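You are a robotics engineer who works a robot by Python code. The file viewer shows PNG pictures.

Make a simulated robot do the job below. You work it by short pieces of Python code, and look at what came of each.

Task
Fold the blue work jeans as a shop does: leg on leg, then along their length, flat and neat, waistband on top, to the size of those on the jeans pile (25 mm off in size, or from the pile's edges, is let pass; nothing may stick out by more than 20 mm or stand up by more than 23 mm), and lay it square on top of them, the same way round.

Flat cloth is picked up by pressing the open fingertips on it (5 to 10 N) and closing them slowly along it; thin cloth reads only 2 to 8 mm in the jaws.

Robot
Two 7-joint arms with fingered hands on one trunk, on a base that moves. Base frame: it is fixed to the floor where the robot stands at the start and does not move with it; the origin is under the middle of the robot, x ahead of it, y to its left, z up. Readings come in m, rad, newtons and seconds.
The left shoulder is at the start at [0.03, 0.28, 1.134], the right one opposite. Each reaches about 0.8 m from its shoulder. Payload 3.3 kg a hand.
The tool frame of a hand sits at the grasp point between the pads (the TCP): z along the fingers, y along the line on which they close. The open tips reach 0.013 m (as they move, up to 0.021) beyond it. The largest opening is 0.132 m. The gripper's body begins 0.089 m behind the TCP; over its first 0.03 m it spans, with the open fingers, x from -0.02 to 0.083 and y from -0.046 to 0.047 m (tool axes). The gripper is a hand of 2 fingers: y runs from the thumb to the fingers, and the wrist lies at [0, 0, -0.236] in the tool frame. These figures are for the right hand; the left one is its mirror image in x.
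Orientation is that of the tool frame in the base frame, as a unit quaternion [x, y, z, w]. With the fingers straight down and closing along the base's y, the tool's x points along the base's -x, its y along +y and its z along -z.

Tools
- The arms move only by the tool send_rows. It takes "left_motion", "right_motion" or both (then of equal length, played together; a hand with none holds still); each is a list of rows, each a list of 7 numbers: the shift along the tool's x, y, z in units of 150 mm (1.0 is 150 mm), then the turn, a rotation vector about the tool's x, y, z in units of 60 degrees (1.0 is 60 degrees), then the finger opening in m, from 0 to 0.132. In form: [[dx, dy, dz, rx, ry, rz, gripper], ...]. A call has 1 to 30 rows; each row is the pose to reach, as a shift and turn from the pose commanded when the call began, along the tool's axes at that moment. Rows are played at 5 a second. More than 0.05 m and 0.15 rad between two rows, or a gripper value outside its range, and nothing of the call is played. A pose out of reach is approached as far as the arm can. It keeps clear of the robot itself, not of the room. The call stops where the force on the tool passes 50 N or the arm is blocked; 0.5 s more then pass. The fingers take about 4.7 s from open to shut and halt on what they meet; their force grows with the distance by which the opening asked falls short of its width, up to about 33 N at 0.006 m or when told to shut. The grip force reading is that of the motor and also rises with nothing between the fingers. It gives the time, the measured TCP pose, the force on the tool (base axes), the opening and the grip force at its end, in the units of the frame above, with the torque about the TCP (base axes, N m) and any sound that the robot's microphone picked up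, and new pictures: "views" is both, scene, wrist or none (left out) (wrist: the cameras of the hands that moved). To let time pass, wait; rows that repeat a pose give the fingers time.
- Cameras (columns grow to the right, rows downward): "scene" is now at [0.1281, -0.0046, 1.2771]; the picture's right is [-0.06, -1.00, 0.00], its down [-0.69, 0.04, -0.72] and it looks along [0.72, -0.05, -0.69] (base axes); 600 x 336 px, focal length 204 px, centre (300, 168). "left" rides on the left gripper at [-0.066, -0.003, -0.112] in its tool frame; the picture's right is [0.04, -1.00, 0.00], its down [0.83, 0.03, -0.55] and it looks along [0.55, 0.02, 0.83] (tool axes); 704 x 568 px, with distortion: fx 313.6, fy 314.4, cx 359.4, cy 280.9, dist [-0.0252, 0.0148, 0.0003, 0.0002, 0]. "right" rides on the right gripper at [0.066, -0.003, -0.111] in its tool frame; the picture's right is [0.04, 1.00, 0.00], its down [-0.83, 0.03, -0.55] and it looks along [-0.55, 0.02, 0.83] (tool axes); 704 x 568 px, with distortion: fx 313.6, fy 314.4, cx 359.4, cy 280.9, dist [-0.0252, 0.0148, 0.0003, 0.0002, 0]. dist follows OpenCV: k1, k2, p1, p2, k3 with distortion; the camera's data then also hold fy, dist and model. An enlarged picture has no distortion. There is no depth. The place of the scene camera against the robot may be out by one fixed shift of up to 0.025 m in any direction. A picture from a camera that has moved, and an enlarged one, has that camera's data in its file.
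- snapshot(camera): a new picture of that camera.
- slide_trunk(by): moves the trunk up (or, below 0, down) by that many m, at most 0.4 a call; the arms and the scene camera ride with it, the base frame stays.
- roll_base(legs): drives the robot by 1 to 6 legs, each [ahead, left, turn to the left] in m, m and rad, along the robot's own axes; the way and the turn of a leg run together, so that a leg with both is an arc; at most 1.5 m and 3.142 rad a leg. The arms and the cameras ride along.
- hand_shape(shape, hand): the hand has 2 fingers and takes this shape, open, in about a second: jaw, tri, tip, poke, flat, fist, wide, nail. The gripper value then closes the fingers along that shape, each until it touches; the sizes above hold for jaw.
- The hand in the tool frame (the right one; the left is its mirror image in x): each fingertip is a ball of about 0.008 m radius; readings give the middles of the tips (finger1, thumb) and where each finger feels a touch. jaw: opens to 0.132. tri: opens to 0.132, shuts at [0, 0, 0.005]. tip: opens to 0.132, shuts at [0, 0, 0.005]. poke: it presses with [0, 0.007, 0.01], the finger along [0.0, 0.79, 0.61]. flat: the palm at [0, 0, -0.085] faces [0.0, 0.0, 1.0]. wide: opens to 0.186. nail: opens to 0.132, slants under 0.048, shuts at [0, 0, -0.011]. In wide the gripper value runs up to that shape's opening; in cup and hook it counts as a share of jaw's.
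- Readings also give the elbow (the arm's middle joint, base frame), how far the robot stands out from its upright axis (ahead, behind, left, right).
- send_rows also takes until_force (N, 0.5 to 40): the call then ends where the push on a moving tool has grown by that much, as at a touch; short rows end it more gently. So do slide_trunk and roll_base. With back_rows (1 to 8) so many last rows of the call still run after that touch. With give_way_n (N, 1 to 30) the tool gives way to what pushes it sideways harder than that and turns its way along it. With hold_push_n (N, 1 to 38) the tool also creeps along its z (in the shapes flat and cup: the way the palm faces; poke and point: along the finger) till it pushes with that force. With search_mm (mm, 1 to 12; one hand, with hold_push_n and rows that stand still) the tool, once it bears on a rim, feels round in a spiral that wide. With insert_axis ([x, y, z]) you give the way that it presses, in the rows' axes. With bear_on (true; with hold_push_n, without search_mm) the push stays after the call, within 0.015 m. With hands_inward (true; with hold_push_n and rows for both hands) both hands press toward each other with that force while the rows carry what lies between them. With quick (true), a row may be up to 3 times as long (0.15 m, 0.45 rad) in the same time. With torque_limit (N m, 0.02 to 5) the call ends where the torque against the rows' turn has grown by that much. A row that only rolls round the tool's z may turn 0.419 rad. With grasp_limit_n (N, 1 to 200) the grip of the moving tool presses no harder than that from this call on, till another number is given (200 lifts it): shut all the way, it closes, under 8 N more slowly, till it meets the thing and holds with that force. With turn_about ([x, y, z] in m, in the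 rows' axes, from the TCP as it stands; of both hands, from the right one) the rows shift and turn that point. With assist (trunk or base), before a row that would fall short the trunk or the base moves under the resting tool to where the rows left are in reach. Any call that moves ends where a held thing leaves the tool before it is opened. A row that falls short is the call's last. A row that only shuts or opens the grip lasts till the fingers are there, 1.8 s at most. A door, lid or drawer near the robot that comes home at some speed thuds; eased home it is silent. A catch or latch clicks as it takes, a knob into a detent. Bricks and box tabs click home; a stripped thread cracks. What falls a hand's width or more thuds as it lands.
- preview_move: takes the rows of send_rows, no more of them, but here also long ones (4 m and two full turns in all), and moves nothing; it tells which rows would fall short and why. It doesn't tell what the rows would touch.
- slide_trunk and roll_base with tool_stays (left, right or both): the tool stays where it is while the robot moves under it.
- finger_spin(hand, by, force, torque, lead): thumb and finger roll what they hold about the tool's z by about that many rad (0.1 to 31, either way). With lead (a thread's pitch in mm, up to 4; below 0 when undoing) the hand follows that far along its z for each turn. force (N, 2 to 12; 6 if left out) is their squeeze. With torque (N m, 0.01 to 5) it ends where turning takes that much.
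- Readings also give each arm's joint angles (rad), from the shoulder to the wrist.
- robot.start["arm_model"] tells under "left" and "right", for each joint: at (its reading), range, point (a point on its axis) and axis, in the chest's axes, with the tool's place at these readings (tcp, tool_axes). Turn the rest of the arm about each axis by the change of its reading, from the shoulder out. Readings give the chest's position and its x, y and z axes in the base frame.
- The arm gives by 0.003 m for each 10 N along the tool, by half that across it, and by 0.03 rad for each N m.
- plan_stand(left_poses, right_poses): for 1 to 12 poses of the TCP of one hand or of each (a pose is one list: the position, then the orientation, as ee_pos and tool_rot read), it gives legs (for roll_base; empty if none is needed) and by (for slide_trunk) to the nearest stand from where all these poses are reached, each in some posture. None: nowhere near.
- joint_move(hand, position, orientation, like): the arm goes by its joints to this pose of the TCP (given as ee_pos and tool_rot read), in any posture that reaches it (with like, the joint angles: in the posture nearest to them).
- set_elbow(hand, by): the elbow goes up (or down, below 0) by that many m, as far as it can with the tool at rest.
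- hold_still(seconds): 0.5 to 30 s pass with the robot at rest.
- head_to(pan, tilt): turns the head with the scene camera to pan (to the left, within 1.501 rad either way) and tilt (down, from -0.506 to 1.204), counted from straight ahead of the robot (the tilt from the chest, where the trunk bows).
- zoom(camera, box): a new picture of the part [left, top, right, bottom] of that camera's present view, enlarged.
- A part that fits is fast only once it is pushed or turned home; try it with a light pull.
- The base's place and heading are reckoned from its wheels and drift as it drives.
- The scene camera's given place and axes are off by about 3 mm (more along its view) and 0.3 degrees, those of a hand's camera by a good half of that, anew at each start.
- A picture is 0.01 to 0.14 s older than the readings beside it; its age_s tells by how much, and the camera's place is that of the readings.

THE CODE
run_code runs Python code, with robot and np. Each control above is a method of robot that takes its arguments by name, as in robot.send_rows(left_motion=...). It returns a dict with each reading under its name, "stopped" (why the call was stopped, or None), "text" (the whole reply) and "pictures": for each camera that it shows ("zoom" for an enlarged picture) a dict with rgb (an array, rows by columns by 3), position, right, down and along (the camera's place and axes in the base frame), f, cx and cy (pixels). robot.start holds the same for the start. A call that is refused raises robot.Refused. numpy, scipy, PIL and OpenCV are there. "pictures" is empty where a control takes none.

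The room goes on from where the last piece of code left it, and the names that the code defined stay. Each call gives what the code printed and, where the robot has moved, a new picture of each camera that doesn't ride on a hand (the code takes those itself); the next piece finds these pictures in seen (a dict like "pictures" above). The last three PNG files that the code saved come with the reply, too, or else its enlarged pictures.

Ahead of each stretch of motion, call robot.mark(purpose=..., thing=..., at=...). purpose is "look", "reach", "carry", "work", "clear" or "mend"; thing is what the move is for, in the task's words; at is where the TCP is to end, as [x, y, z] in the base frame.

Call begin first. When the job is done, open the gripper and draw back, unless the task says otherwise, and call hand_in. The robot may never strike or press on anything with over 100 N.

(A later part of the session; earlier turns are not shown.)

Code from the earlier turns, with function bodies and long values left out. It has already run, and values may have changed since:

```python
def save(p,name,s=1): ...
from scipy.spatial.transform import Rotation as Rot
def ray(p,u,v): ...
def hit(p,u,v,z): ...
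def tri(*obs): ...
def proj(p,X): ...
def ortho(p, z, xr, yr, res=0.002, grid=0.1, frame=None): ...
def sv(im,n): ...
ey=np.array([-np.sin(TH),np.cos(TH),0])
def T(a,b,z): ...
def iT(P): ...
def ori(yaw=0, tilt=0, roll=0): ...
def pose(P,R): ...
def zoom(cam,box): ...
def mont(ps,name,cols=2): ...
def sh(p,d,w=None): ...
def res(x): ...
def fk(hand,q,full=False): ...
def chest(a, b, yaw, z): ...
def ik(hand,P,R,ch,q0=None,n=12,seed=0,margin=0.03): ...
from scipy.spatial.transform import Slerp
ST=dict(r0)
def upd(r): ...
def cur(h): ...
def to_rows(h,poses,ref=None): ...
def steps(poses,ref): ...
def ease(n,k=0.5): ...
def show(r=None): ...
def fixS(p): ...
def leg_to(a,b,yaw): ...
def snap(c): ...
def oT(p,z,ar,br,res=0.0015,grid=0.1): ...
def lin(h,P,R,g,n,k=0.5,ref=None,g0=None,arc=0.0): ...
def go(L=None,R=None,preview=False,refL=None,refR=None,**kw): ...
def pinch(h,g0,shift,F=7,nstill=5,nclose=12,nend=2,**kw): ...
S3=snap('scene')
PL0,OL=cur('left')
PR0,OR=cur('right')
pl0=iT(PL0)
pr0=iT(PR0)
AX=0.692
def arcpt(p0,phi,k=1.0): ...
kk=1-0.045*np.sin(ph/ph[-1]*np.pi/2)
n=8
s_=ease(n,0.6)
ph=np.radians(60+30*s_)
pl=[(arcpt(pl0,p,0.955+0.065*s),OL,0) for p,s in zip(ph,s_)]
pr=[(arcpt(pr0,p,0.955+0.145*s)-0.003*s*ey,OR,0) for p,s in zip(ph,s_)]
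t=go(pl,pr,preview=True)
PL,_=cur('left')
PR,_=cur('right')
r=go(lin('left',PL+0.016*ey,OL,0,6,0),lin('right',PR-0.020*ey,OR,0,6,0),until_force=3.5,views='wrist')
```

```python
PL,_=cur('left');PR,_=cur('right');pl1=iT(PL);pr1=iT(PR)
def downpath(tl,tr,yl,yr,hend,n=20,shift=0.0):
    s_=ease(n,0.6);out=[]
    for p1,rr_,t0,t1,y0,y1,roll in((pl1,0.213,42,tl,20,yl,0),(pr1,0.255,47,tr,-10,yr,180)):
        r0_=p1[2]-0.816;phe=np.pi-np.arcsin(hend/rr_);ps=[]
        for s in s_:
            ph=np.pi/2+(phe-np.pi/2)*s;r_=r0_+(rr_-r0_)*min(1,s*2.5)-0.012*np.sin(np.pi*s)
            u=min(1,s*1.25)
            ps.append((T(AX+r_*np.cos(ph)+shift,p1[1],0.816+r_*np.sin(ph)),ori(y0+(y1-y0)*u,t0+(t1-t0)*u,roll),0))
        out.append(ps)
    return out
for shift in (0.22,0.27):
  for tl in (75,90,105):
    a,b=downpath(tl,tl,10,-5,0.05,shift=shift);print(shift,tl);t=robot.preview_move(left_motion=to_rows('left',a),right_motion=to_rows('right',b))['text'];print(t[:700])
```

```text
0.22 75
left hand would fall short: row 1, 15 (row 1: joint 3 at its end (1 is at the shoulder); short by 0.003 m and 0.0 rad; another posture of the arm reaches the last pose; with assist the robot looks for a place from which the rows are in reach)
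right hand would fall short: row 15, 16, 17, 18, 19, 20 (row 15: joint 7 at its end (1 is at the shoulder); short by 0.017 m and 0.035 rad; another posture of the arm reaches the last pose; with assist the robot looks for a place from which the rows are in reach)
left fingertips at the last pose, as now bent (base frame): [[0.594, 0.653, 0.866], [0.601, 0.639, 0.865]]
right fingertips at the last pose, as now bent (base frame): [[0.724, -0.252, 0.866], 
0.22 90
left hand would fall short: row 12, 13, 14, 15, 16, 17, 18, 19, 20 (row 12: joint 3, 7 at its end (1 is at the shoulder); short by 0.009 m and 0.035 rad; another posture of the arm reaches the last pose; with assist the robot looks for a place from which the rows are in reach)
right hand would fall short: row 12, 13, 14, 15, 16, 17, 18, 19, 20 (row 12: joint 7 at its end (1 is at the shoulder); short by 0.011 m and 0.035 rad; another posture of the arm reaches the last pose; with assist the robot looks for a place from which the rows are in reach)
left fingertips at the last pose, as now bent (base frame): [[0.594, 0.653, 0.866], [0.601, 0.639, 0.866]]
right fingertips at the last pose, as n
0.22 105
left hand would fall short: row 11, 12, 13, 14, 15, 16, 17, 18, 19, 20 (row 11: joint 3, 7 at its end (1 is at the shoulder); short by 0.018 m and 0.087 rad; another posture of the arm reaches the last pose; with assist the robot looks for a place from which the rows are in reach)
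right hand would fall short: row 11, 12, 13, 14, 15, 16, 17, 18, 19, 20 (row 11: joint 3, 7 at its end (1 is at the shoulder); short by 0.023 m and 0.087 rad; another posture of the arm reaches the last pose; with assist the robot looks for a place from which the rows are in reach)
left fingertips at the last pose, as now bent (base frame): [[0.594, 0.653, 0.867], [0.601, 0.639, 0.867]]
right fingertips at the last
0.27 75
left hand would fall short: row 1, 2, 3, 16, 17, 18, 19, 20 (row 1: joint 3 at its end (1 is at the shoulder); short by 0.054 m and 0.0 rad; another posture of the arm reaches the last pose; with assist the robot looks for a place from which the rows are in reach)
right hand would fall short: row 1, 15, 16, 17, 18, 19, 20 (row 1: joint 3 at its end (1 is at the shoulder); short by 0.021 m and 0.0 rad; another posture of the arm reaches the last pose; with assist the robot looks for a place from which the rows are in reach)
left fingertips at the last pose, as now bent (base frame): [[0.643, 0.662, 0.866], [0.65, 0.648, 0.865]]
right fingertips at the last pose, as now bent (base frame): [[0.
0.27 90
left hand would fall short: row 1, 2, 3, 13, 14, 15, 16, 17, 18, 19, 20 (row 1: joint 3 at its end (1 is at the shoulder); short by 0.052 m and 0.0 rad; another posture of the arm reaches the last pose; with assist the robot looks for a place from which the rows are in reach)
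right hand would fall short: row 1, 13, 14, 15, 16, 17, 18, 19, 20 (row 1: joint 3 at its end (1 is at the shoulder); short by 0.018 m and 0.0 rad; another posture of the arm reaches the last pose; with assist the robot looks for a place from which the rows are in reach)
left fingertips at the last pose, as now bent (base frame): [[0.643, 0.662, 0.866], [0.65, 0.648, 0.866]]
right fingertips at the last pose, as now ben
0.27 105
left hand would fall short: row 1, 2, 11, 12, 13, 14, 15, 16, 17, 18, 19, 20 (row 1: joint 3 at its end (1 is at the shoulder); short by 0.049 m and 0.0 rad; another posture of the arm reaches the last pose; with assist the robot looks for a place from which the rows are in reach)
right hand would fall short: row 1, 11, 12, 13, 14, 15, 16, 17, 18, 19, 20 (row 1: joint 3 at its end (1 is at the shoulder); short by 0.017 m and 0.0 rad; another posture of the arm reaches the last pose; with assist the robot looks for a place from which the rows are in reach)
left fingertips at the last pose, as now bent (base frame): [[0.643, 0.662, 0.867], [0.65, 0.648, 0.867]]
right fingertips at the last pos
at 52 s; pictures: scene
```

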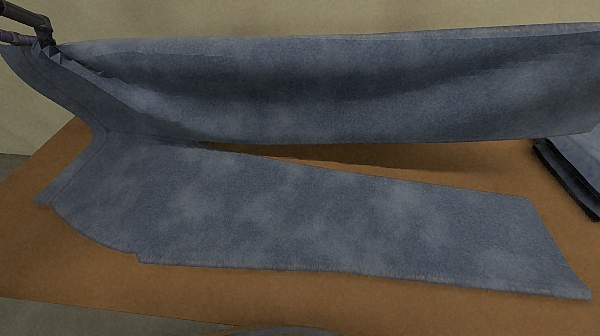

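```python
r=upd(robot.roll_base(legs=[[-0.19,0,0]],tool_stays='both'));show();print(r['text'].split('\n')[-1])
PL,_=cur('left');PR,_=cur('right');pl1=iT(PL);pr1=iT(PR)
for tl,yl,yr in ((65,20,-10),(65,10,-5),(60,20,-10),(70,25,-15)):
    a,b=downpath(tl,tl,yl,yr,0.04);print(tl,yl,yr);t=robot.preview_move(left_motion=to_rows('left',a),right_motion=to_rows('right',b))['text'];print(t[:500].split('left fingertips')[0])
S4=snap('scene');save(S4,'s.png',2);sv(oT(S4,0.805,(0.3,1.15),(-1.0,0.8)),'o0.png')
```

```text
left T [0.6964 0.5219 1.0381] F [ 0.8 -5.  -1.6] gap 0.0074 gf 33.2 q [2.224, 0.442, -2.264, 0.576, -1.068, 0.304, -2.571] elb [0.305 0.411 1.199]
right T [ 0.6935 -0.3743  1.0976] F [-1.   5.4 -0.8] gap 0.0131 gf 32.8 q [2.409, 0.482, -2.162, 0.955, -1.091, 0.183, -2.457] elb [ 0.277 -0.368  1.239]
t 56.5 base T [0.0349 0.0254] yaw 0.44 chest [0.0495, 0.0342, 1.0659] stopped None
head pan, tilt: [0.098, 0.949]
65 20 -10
right hand would fall short: row 13, 14, 15, 16, 17, 18, 19, 20 (row 13: joint 3, 4 at its end (1 is at the shoulder); short by 0.012 m and 0.017 rad; the last pose is in reach with the trunk moved by 0.05 m; with assist the robot looks for a place from which the rows are in reach)

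65 10 -5
left hand would fall short: row 18 (row 18: joint 7 at its end (1 is at the shoulder); short by 0.01 m and 0.0 rad; another posture of the arm reaches the last pose; with assist the robot looks for a place from which the rows are in reach)
right hand would fall short: row 13, 14, 15, 16, 17, 18, 19, 20 (row 13: joint 4 at its end (1 is at the shoulder); short by 0.007 m and 0.0 rad; the last pose is in reach with the trunk moved by 0.05 m; with assist the robot looks for a place from which the r
60 20 -10
right hand would fall short: row 14, 15, 16, 17, 18, 19, 20 (row 14: joint 3, 4 at its end (1 is at the shoulder); short by 0.02 m and 0.017 rad; the last pose is in reach with the trunk moved by 0.05 m; with assist the robot looks for a place from which the rows are in reach)

70 25 -15
left hand would fall short: row 17, 18, 19, 20 (row 17: joint 3, 7 at its end (1 is at the shoulder); short by 0.008 m and 0.017 rad; another posture of the arm reaches the last pose; with assist the robot looks for a place from which the rows are in reach)
right hand would fall short: row 13, 14, 15, 16, 17, 18, 19, 20 (row 13: joint 3, 4 at its end (1 is at the shoulder); short by 0.023 m and 0.035 rad; the last pose is in reach with the trunk moved by 0.05 m; with assist the robot looks for a
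at 58 s; pictures: scene, s.png, o0.png
```

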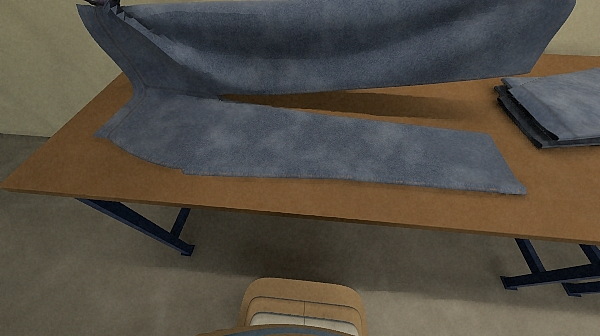

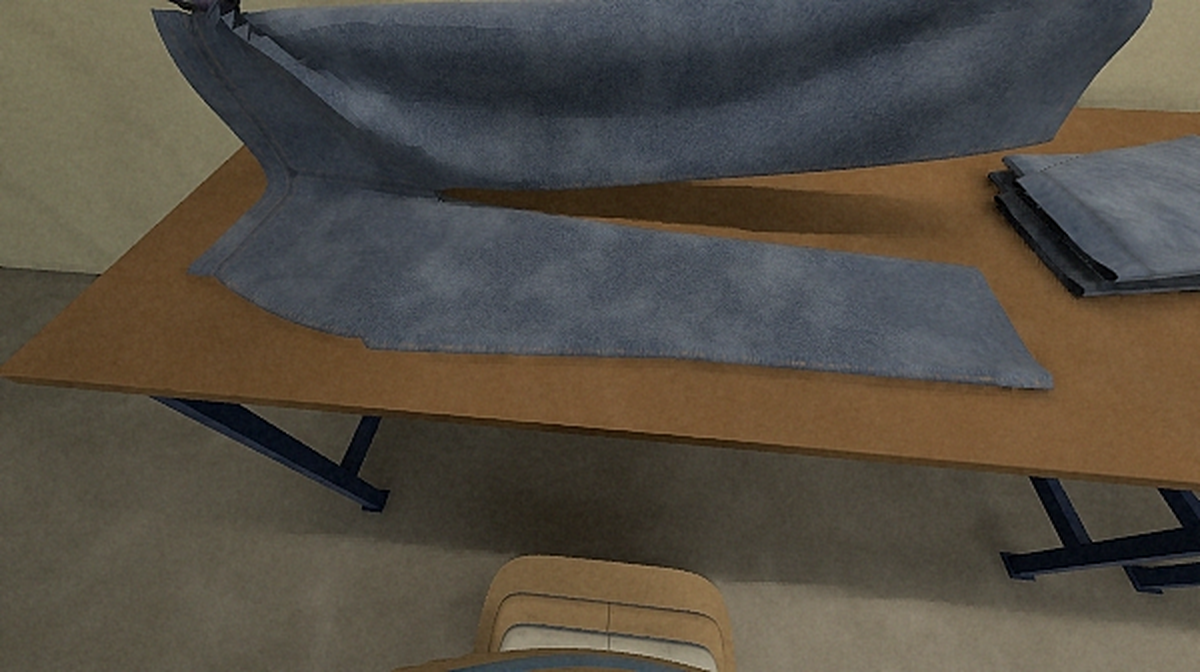

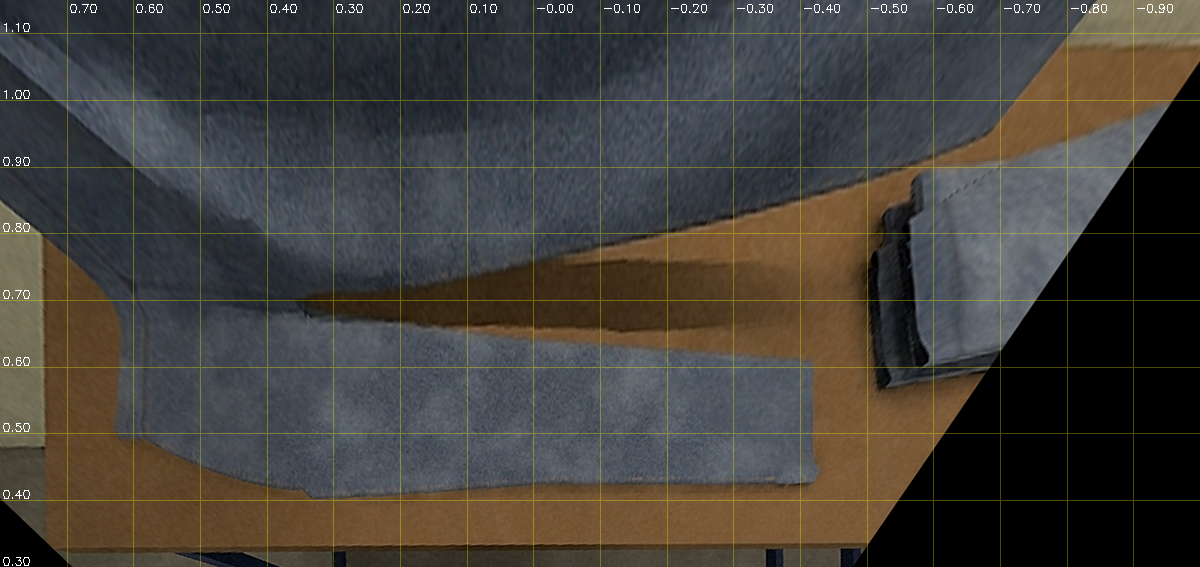

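```python
for tl,tr,yl,yr in ((65,65,20,5),(65,60,20,12),(65,55,20,20),(65,50,20,20),(65,70,20,5),(65,65,20,15)):
    a,b=downpath(tl,tr,yl,yr,0.04);print(tl,tr,yl,yr);t=robot.preview_move(left_motion=to_rows('left',a),right_motion=to_rows('right',b))['text'];print(t[:500].split('left fingertips')[0])
```

```text
65 65 20 5
right hand would fall short: row 16, 17, 18, 19, 20 (row 16: joint 4 at its end (1 is at the shoulder); short by 0.016 m and 0.0 rad; another posture of the arm reaches the last pose; with assist the robot looks for a place from which the rows are in reach)

65 60 20 12
right hand would fall short: row 18, 19, 20 (row 18: joint 7 at its end (1 is at the shoulder); short by 0.013 m and 0.0 rad; the last pose is in reach with the trunk moved by -0.05 m; with assist the robot looks for a place from which the rows are in reach)

65 55 20 20
right hand would fall short: row 17, 19, 20 (row 17: joint 7 at its end (1 is at the shoulder); short by 0.007 m and 0.0 rad; the last pose is in reach with the trunk moved by -0.05 m; with assist the robot looks for a place from which the rows are in reach)

65 50 20 20
right hand would fall short: row 20 (row 20: joint 7 at its end (1 is at the shoulder); short by 0.008 m and 0.0 rad; another posture of the arm reaches the last pose; with assist the robot looks for a place from which the rows are in reach)

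65 70 20 5
right hand would fall short: row 15, 16, 17, 18, 19, 20 (row 15: joint 4, 7 at its end (1 is at the shoulder); short by 0.009 m and 0.017 rad; another posture of the arm reaches the last pose; with assist the robot looks for a place from which the rows are in reach)

65 65 20 15
right hand would fall short: row 15, 16, 17, 18, 19, 20 (row 15: joint 7 at its end (1 is at the shoulder); short by 0.01 m and 0.017 rad; another posture of the arm reaches the last pose; with assist the robot looks for a place from which the rows are in reach)
at 59 s; pictures: scene
```

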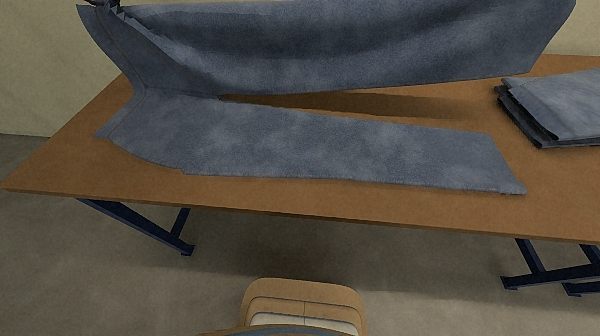

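```python
r=upd(robot.roll_base(legs=[[-0.06,0,0]]));show()
PL,_=cur('left');PR,_=cur('right');pl1=iT(PL);pr1=iT(PR)
def downpath(tl,tr,yl,yr,hend,n=18):
    s_=ease(n,0.6);out=[]
    for p1,rr_,t0,t1,y0,y1,roll in((pl1,0.208,42,tl,20,yl,0),(pr1,0.252,47,tr,-10,yr,180)):
        r0_=np.hypot(p1[2]-0.816,p1[0]-AX);ph0=np.arctan2(p1[2]-0.816,p1[0]-AX);phe=np.pi-np.arcsin(hend/rr_);ps=[]
        for s in s_:
            ph=ph0+(phe-ph0)*s;r_=r0_+(rr_-r0_)*min(1,s*2.5)-0.012*np.sin(np.pi*s)
            u=min(1,s*1.25)
            ps.append((T(AX+r_*np.cos(ph),p1[1],0.816+r_*np.sin(ph)),ori(y0+(y1-y0)*u,t0+(t1-t0)*u,roll),0))
        out.append(ps)
    return out
for tl,tr,yl,yr in ((70,70,20,-10),(65,65,20,-10),(62,62,20,-10),(58,58,20,-8)):
    a,b=downpath(tl,tr,yl,yr,0.05);print(tl,tr,yl,yr);t=robot.preview_move(left_motion=to_rows('left',a),right_motion=to_rows('right',b))['text'];print(t[:500].split('left fingertips')[0])
    if 'every row' in t:
        r=go(a,b,views='wrist');mont([r['pictures']['left'],r['pictures']['right']],'m1.png');S4=snap('scene');save(S4,'s.png',2);sv(oT(S4,0.81,(0.3,1.0),(-0.8,0.8)),'o0.png');break
```

```text
left T [0.6369 0.5208 1.0378] F [ 1.  -4.  -1.8] gap 0.0074 gf 32.9 q [2.222, 0.436, -2.267, 0.567, -1.068, 0.311, -2.569] elb [0.246 0.409 1.198]
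right T [ 0.6337 -0.3733  1.097 ] F [-0.7  4.6 -0.6] gap 0.0131 gf 32.7 q [2.407, 0.48, -2.161, 0.955, -1.091, 0.182, -2.454] elb [ 0.218 -0.368  1.239]
t 61.0 base T [-0.0267  0.027 ] yaw 0.39 chest [-0.0094, 0.0229, 1.0659] stopped None
70 70 20 -10
right hand would fall short: row 16, 17, 18 (row 16: joint 7 at its end (1 is at the shoulder); short by 0.015 m and 0.017 rad; another posture of the arm reaches the last pose; with assist the robot looks for a place from which the rows are in reach)

65 65 20 -10
every row is in reach

left T [0.4891 0.5207 0.866 ] F [ 0.7 -1.5 -0.2] gap 0.0071 gf 14.4 q [1.941, 1.395, -2.183, 2.105, -0.291, -0.956, -2.695] elb [0.082 0.587 1.07 ]
right T [ 0.4441 -0.3725  0.866 ] F [-0.4  3.6  1.2] gap 0.0131 gf 33.0 q [1.833, 1.424, -2.166, 2.416, -0.119, -1.124, -2.883] elb [ 0.081 -0.54   1.061]
t 66.3 base T [-0.0266  0.027 ] yaw 0.39 chest [-0.012, 0.0225, 1.0652] stopped None
at 67 s; pictures: scene, m1.png, s.png, o0.png
```

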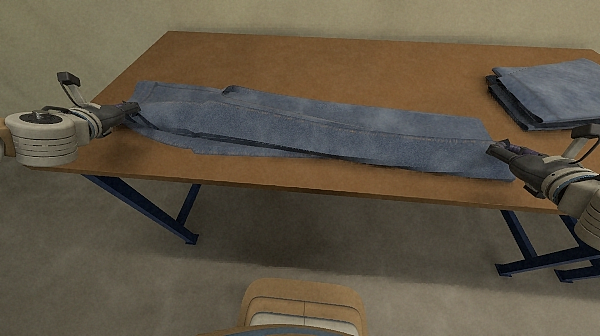

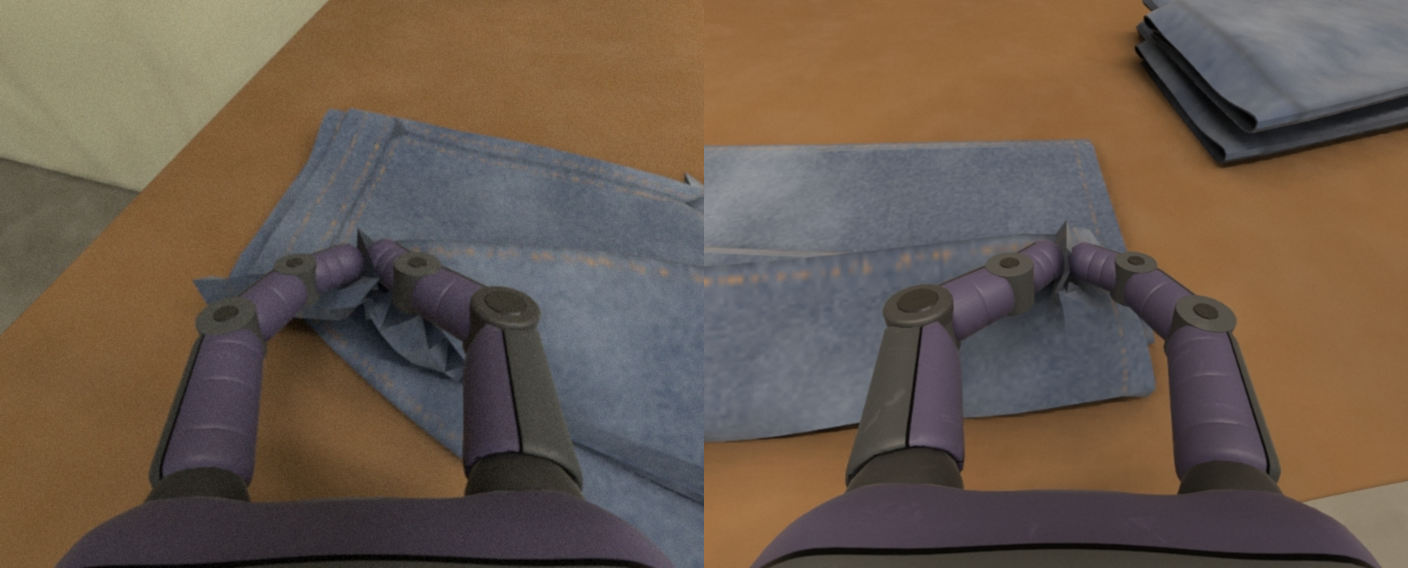

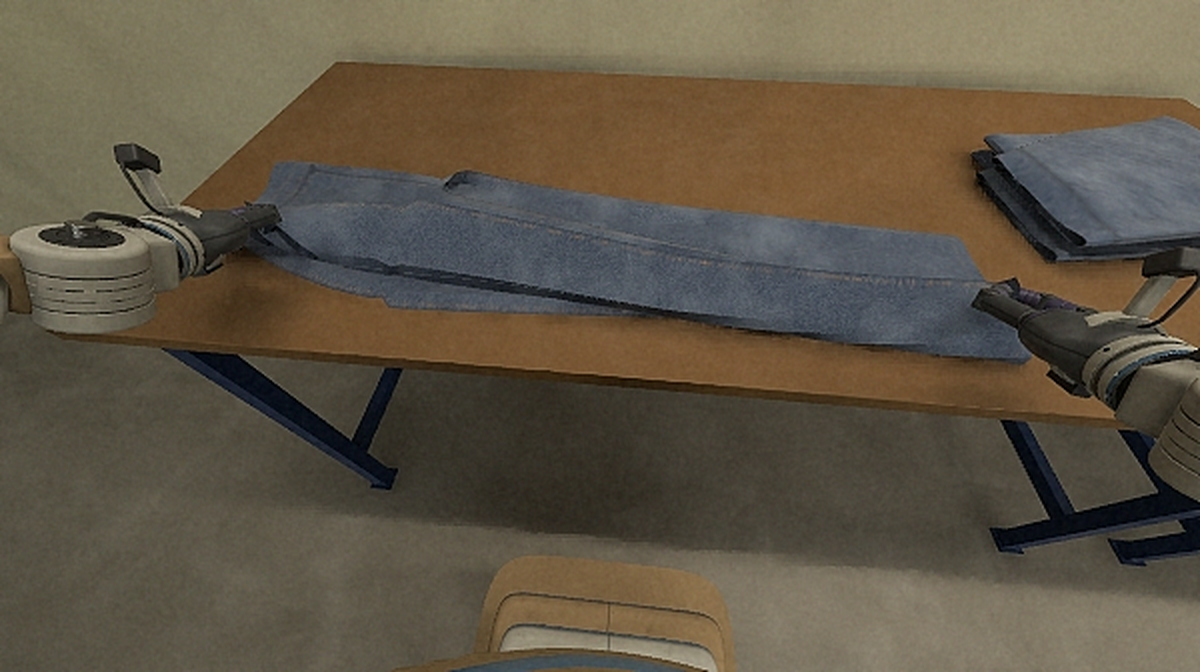

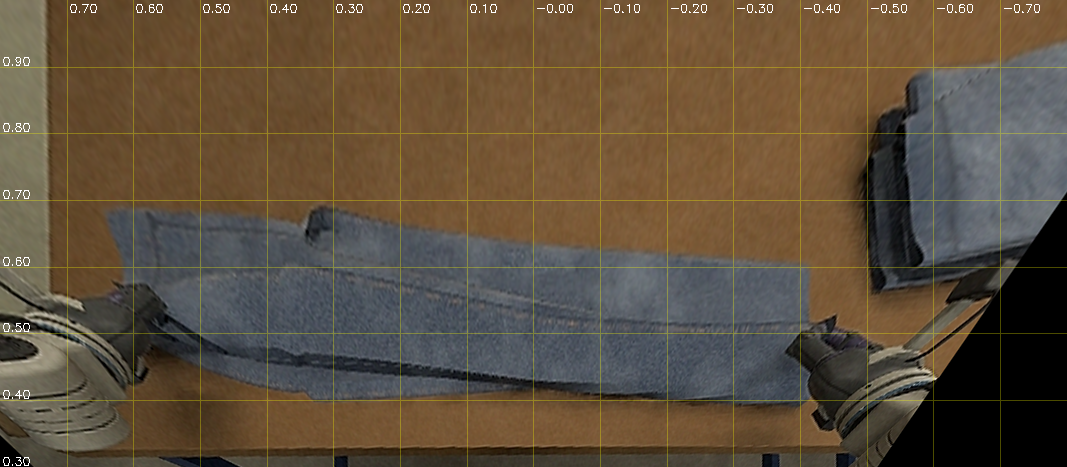

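```python
L5=snap('left');R5=snap('right')
Za=fixS(zoom('scene',[440,100,560,190]));Zb=fixS(zoom('scene',[110,65,270,165]))
Zc=zoom('right',[330,190,520,420]);Zd=zoom('left',[170,90,520,400])
mont([Za,Zb,Zc,Zd],'m1.png')
mont([oT(L5,0.81,(0.33,0.75),(0.2,0.7),0.0008,0.05),oT(R5,0.81,(0.33,0.75),(-0.55,-0.05),0.0008,0.05)],'o1.png')
print(ST['left_fingertips'],ST['right_fingertips'])
```

```text
[[0.0004, 0.005, 0.002], [0.0, -0.0104, 0.0033]] [[-0.0004, 0.0069, 0.0021], [0.0002, -0.0094, 0.0026]]
at 67 s; pictures: m1.png, o1.png
```

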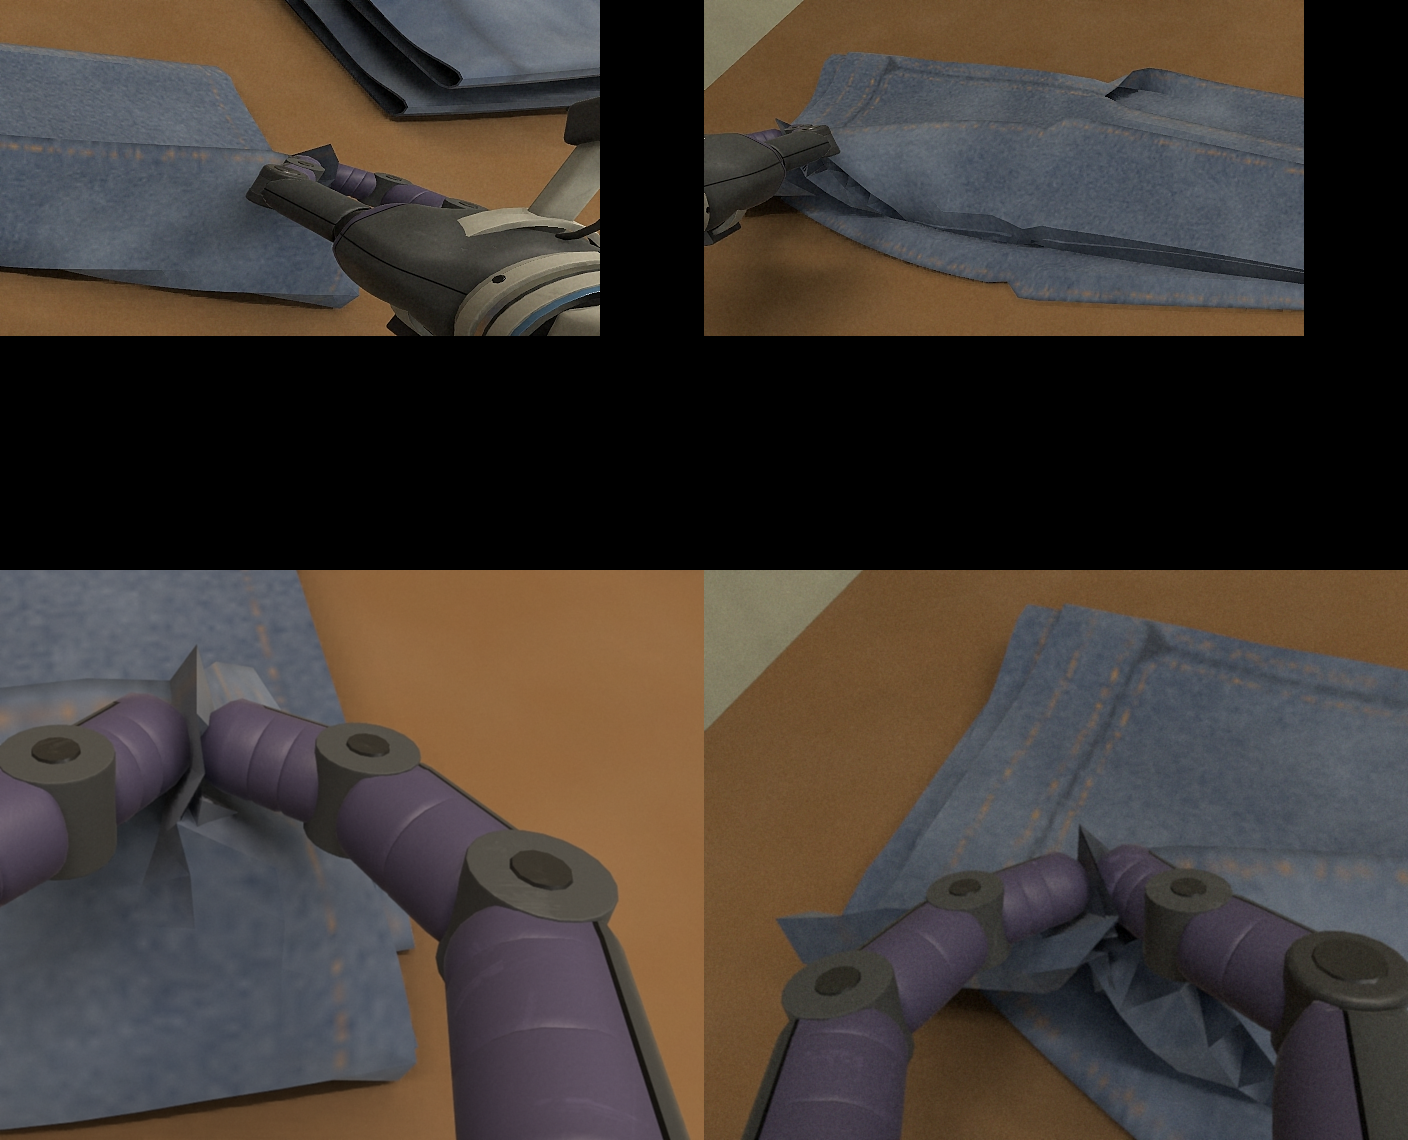

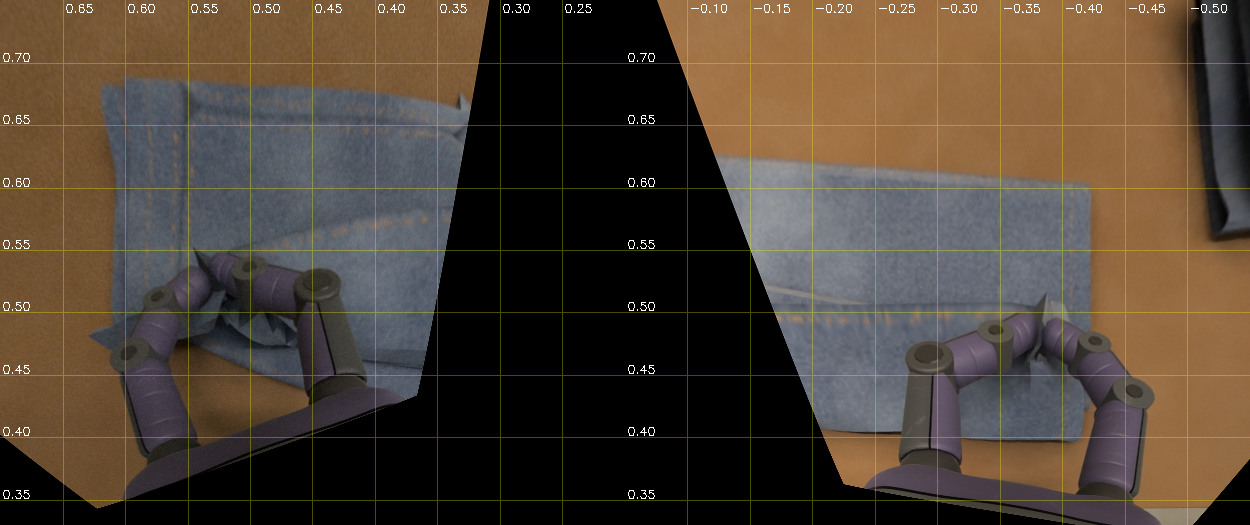

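```python
def tt(*o):
    X,e=tri(*o);print(iT(X).round(4),np.round(e,4));return iT(X)
tt((Zd,449,67),(Zb,186,64));tt((Zd,358,35),(Zb,146,52));tt((Zd,325,35),(Zb,127,56));tt((Zd,75,350),(Zb,73,118))
tt((Zc,415,497),(Za,357,297));tt((Zc,196,76),(Za,331,145));tt((R5,388,141),(Za,226,68))
```

```text
[0.6392 0.5434 0.8321] [0.0005 0.0005]
[0.6502 0.5872 0.8336] [0.0014 0.0014]
[0.6397 0.5981 0.8365] [0.0004 0.0004]
[0.4569 0.5177 0.9083] [0.0276 0.0276]
[ 0.3999 -0.4134  0.8078] [0.0012 0.0012]
[ 0.4609 -0.3753  0.8722] [0.0004 0.0004]
[ 0.6163 -0.427   0.7998] [0.0003 0.0003]
at 67 s; pictures: none, as the robot has not moved
```

```python
def path(h,wps,ns,roll0,ref=None,smooth=True):
    # wps: list of (P,R,g); piecewise, then smoothed
    P0,R0_=ref if ref is not None else cur(h);Ps=[P0]+[w[0] for w in wps];Rs=Rot.concatenate([R0_]+[w[1] for w in wps]);gs=[wps[0][2]]+[w[2] for w in wps]
    tk=np.r_[0,np.cumsum(ns)].astype(float);N=int(tk[-1]);t=np.minimum(ease(N,0.5)*N,N)
    from scipy.interpolate import PchipInterpolator
    f=PchipInterpolator(tk,np.array(Ps)) if smooth else (lambda x:np.array([np.interp(x,tk,np.array(Ps)[:,i]) for i in range(3)]))
    sl=Slerp(tk,Rs)
    return [(f(x),sl(x),float(np.interp(x,tk,gs))) for x in t]
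def H(a,b,h): return T(a,b,0.816+h)
def pv(a=None,b=None):
    k={}
    if a is not None:k['left_motion']=to_rows('left',a)
    if b is not None:k['right_motion']=to_rows('right',b)
    t=robot.preview_move(**k)['text'];t=t.split('left fingertips')[0].split('right fingertips')[0];return t
for t3,ro in ((80,0),(90,0),(90,15),(100,15),(100,25),(100,35)):
    wl=[(H(0.60,0.521,0.19),ori(20,t3-12,-ro*0.6),0),(H(0.585,0.521,0.175),ori(20,t3-6,-ro*0.8),0),(H(0.55,0.521,0.14),ori(20,t3,-ro),0)]
    wr=[(H(0.66,-0.375,0.215),ori(-10,t3-12,180+ro*0.6),0),(H(0.64,-0.375,0.165),ori(-10,t3-6,180+ro*0.8),0),(H(0.555,-0.375,0.12),ori(-10,t3,180+ro),0)]
    print(t3,ro,pv(path('left',wl,[12,5,8],0),path('right',wr,[12,5,8],0))[:520])
```

```text
80 0 every row is in reach

90 0 left hand would fall short: row 21, 22, 23, 24, 25 (row 21: joint 3, 7 at its end (1 is at the shoulder); short by 0.007 m and 0.017 rad; another posture of the arm reaches the last pose; with assist the robot looks for a place from which the rows are in reach)
right hand would fall short: row 21, 22, 23, 24, 25 (row 21: joint 3, 7 at its end (1 is at the shoulder); short by 0.012 m and 0.017 rad; another posture of the arm reaches the last pose; with assist the robot looks for a place from which the rows are in re
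90 15 left hand would fall short: row 25 (row 25: joint 3, 7 at its end (1 is at the shoulder); short by 0.005 m and 0.017 rad; another posture of the arm reaches the last pose; with assist the robot looks for a place from which the rows are in reach)
right hand would fall short: row 23, 24, 25 (row 23: joint 3, 7 at its end (1 is at the shoulder); short by 0.012 m and 0.017 rad; another posture of the arm reaches the last pose; with assist the robot looks for a place from which the rows are in reach)

100 15 left hand would fall short: row 18, 19, 20, 21, 22, 23, 24, 25 (row 18: joint 3, 7 at its end (1 is at the shoulder); short by 0.006 m and 0.017 rad; another posture of the arm reaches the last pose; with assist the robot looks for a place from which the rows are in reach)
right hand would fall short: row 19, 20, 21, 22, 23, 24, 25 (row 19: joint 3, 7 at its end (1 is at the shoulder); short by 0.004 m and 0.0 rad; another posture of the arm reaches the last pose; with assist the robot looks for a place from which 
100 25 left hand would fall short: row 21, 22, 23, 24, 25 (row 21: joint 3, 7 at its end (1 is at the shoulder); short by 0.004 m and 0.017 rad; another posture of the arm reaches the last pose; with assist the robot looks for a place from which the rows are in reach)
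right hand would fall short: row 21, 22, 23, 24, 25 (row 21: joint 3, 7 at its end (1 is at the shoulder); short by 0.007 m and 0.017 rad; another posture of the arm reaches the last pose; with assist the robot looks for a place from which the rows are in re
100 35 right hand would fall short: row 23, 24, 25 (row 23: joint 3, 5, 7 at its end (1 is at the shoulder); short by 0.005 m and 0.0 rad; another posture of the arm reaches the last pose; with assist the robot looks for a place from which the rows are in reach)
at 67 s; pictures: scene
```

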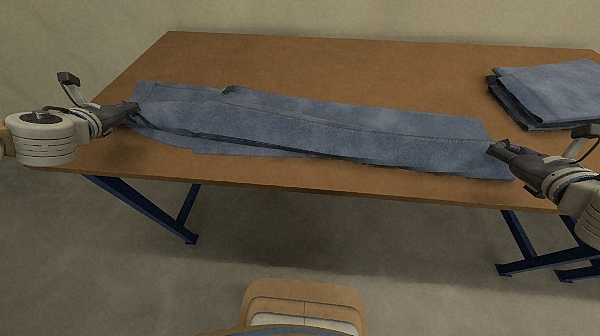

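```python
wl=[(H(0.545,0.521,0.15),ori(20,76,-8),0),(H(0.63,0.521,0.20),ori(20,86,-18),0)]
wr=[(H(0.53,-0.375,0.19),ori(-10,76,188),0),(H(0.645,-0.375,0.225),ori(-10,86,198),0)]
a,b=path('left',wl,[8,8],0),path('right',wr,[8,8],0);t=pv(a,b);print(t)
if 'every row' in t:
    robot.mark(purpose='mend',thing='relay the top leg of the jeans on the lower leg',at=list(map(float,H(0.555,-0.375,0.12))))
    r=go(a,b,views='wrist');mont([r['pictures']['left'],r['pictures']['right']],'m1.png');S4=snap('scene');save(S4,'s.png',2);sv(oT(S4,0.81,(0.3,1.0),(-0.8,0.8)),'o0.png')
```

```text
every row is in reach

left T [0.6302 0.5193 1.0161] F [ 1.  -3.3 -1.4] gap 0.0069 gf 33.2 q [1.922, 1.073, -2.051, 1.662, 0.009, -0.887, -2.578] elb [0.164 0.549 1.098]
right T [ 0.6434 -0.3744  1.0421] F [-0.1  3.6  0.2] gap 0.0131 gf 32.8 q [1.97, 0.993, -2.009, 1.749, -0.077, -0.88, -2.527] elb [ 0.188 -0.485  1.112]
t 70.5 base T [-0.0266  0.027 ] yaw 0.39 chest [-0.0103, 0.0226, 1.0671] stopped None
at 72 s; pictures: scene, m1.png, s.png, o0.png
```

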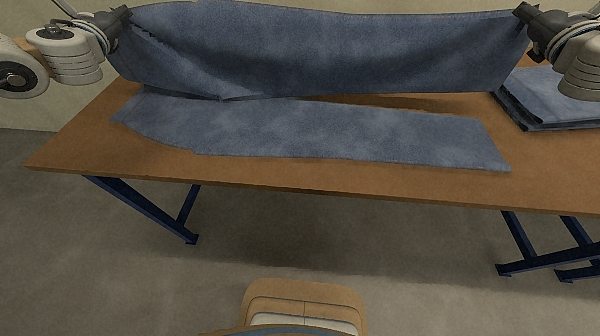

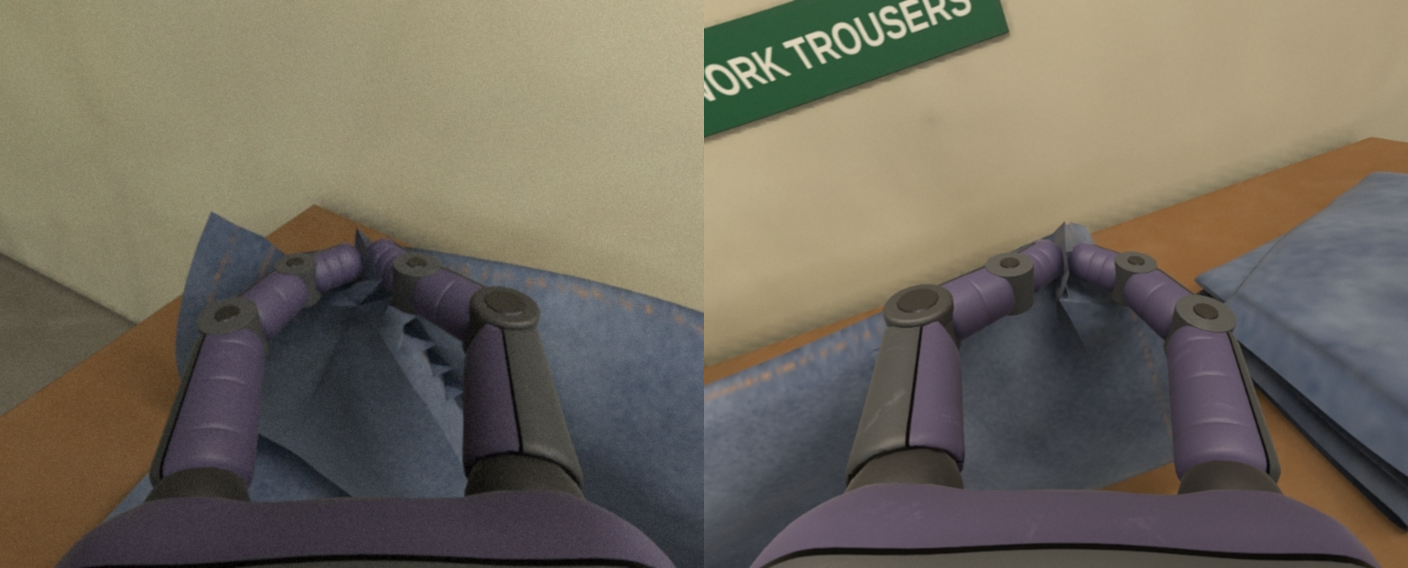

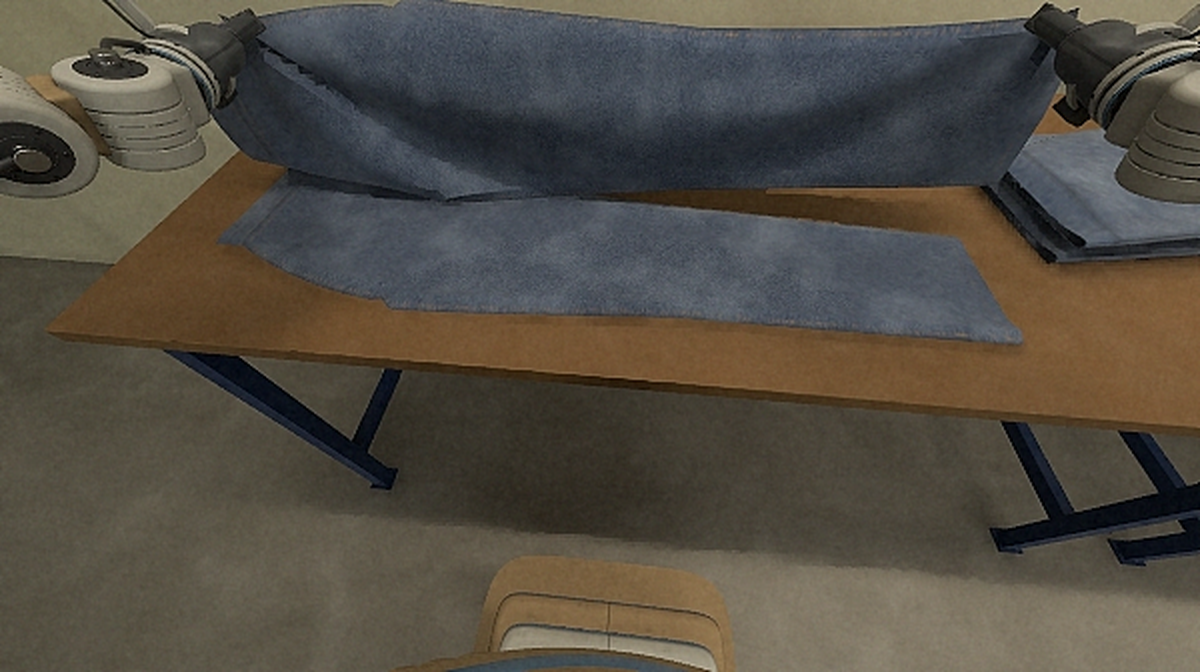

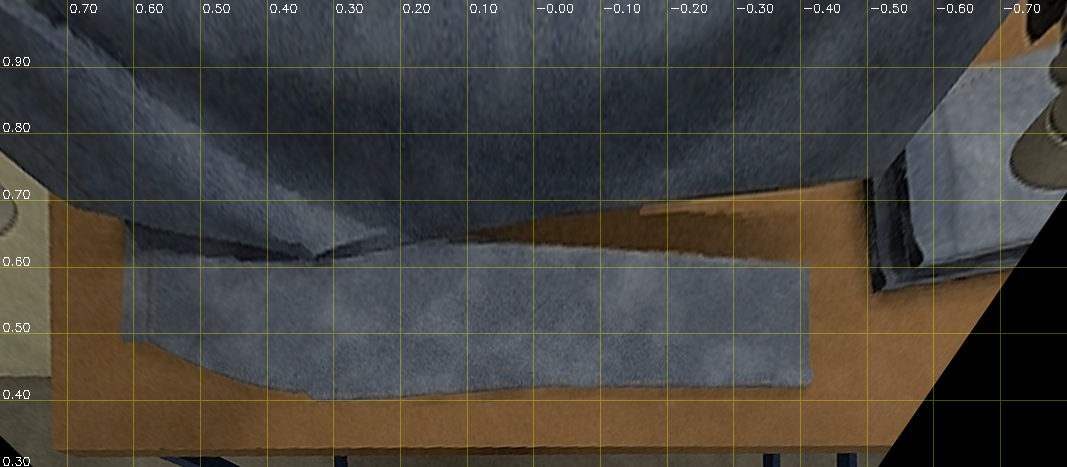

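```python
R6=r['pictures']['right'];L6=r['pictures']['left']
Za=fixS(zoom('scene',[420,50,560,130]));Zb=fixS(zoom('scene',[100,50,290,156]))
mont([Za,Zb],'m1.png')
tt((R6,473,463),(S4,500,92.5))
```

```text
[ 0.612  -0.4049  0.8915] [0.0065 0.0065]
at 74 s; pictures: m1.png
```

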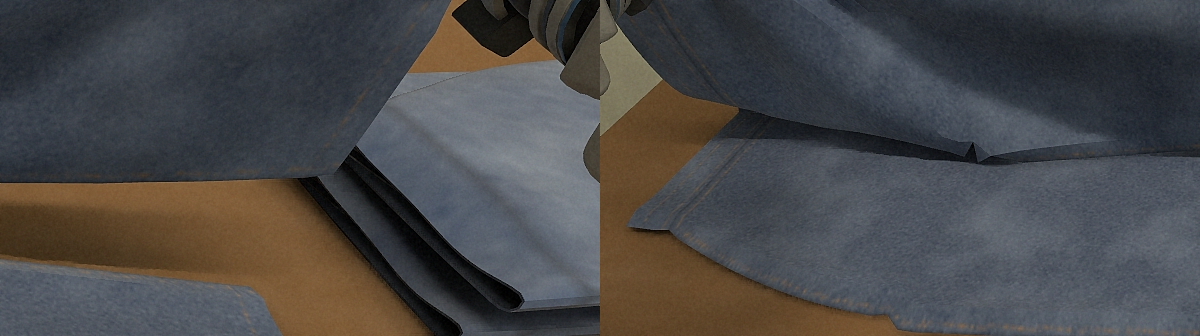

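```python
wl=[(H(0.715,0.522,0.228),ori(20,86,-18),0)]
wr=[(H(0.705,-0.378,0.275),ori(-10,86,198),0)]
a,b=path('left',wl,[7],0),path('right',wr,[7],0);t=pv(a,b);print(t)
if 'every row' in t:
    r=go(a,b,views='wrist');S4=snap('scene');save(S4,'s.png',2);sv(oT(S4,0.81,(0.3,1.0),(-0.8,0.8)),'o0.png')
    Za=fixS(zoom('scene',[420,40,560,120]));Zb=fixS(zoom('scene',[100,40,290,146]));mont([Za,Zb],'m1.png')
```

```text
every row is in reach

left T [0.7151 0.5206 1.0435] F [ 0.8 -5.4 -1.6] gap 0.0069 gf 32.7 q [1.862, 0.792, -1.944, 1.159, -0.124, -0.651, -2.482] elb [0.227 0.495 1.104]
right T [ 0.7056 -0.3777  1.0909] F [-0.3  5.2  0.4] gap 0.0131 gf 33.0 q [1.986, 0.808, -1.901, 1.386, -0.255, -0.679, -2.452] elb [ 0.224 -0.446  1.131]
t 75.4 base T [-0.0266  0.027 ] yaw 0.39 chest [-0.0096, 0.0228, 1.067] stopped None
at 77 s; pictures: scene, s.png, o0.png, m1.png
```

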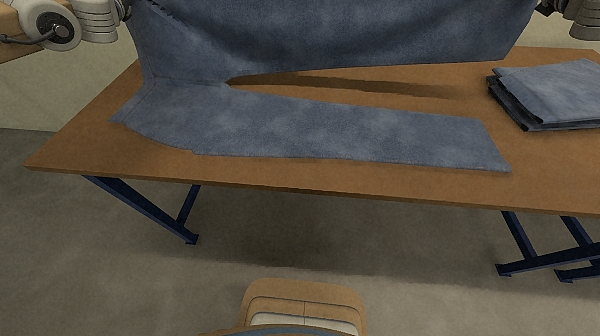

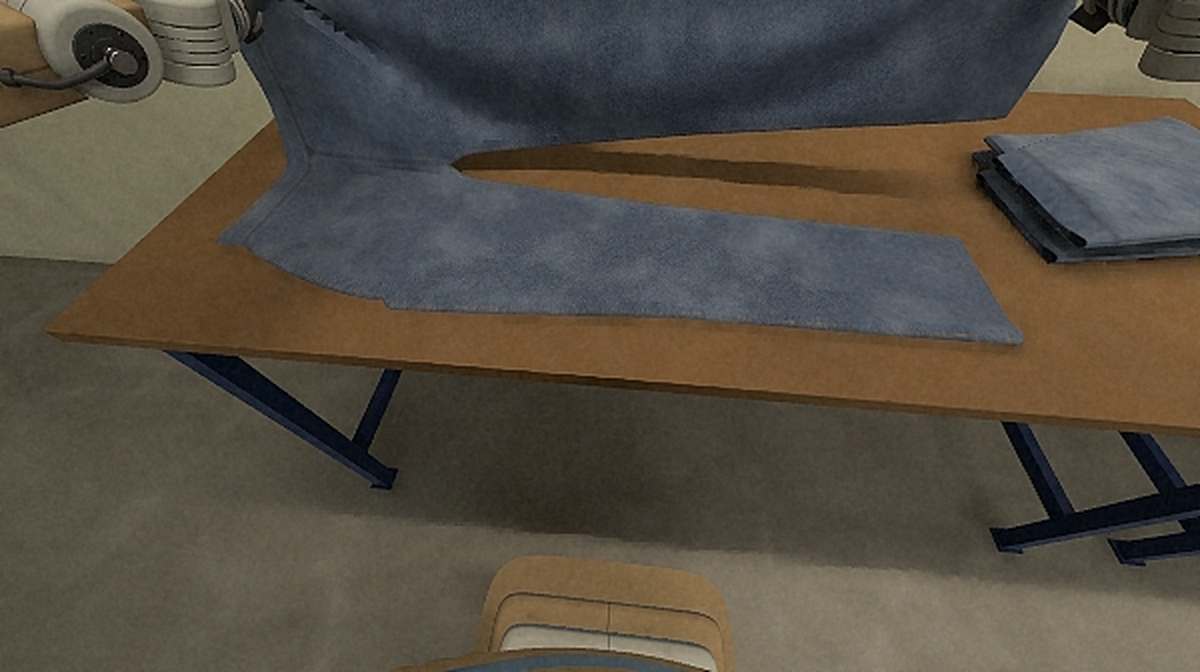

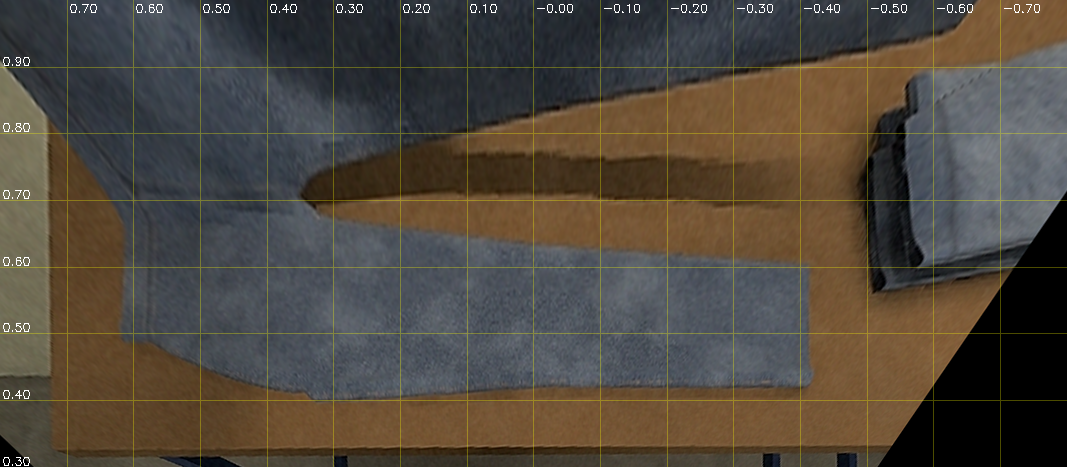

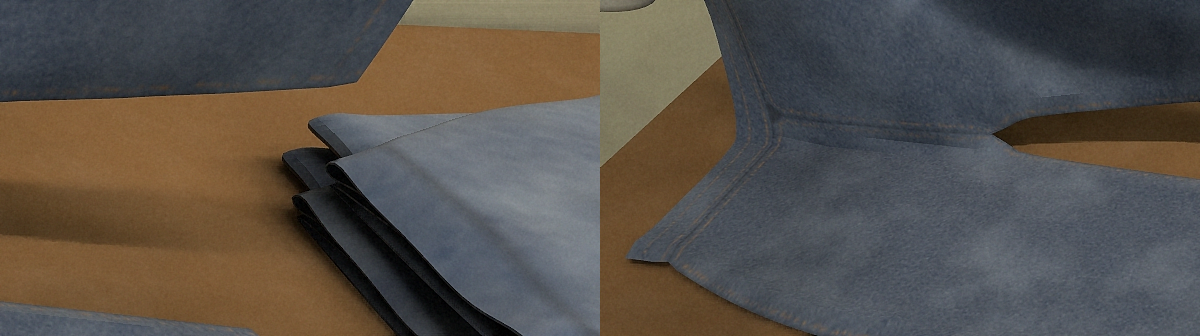

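```python
r=upd(robot.head_to(pan=0.06,tilt=0.62))
wl=[(H(0.678,0.522,0.203),ori(20,88,-22),0),(H(0.612,0.522,0.158),ori(20,90,-25),0)]
wr=[(H(0.626,-0.378,0.168),ori(-10,88,202),0),(H(0.572,-0.378,0.118),ori(-10,90,205),0)]
a,b=path('left',wl,[9,7],0),path('right',wr,[9,7],0);t=pv(a,b);print(t)
if 'every row' in t:
    robot.mark(purpose='work',thing='fold the jeans leg on leg',at=list(map(float,H(0.572,-0.378,0.118))))
    r=go(a,b,views='wrist');S4=snap('scene');save(S4,'s.png',2);sv(oT(S4,0.81,(0.3,1.0),(-0.8,0.8)),'o0.png')
    Za=fixS(zoom('scene',[400,100,560,190]));Zb=fixS(zoom('scene',[100,90,290,196]));mont([Za,Zb,r['pictures']['right'],r['pictures']['left']],'m1.png')
```

```text
every row is in reach

left T [0.6122 0.5224 0.9739] F [ 1.2 -6.  -1.3] gap 0.0069 gf 33.2 q [1.822, 1.063, -2.234, 1.681, 0.48, -0.948, -2.656] elb [0.168 0.549 1.077]
right T [ 0.5735 -0.3783  0.9348] F [-0.1  6.3  0.9] gap 0.0131 gf 33.5 q [1.77, 0.963, -2.498, 1.895, 1.084, -0.981, -3.023] elb [ 0.194 -0.484  1.065]
t 81.7 base T [-0.0266  0.027 ] yaw 0.39 chest [-0.0106, 0.0226, 1.0666] stopped None
at 82 s; pictures: scene, s.png, o0.png, m1.png
```

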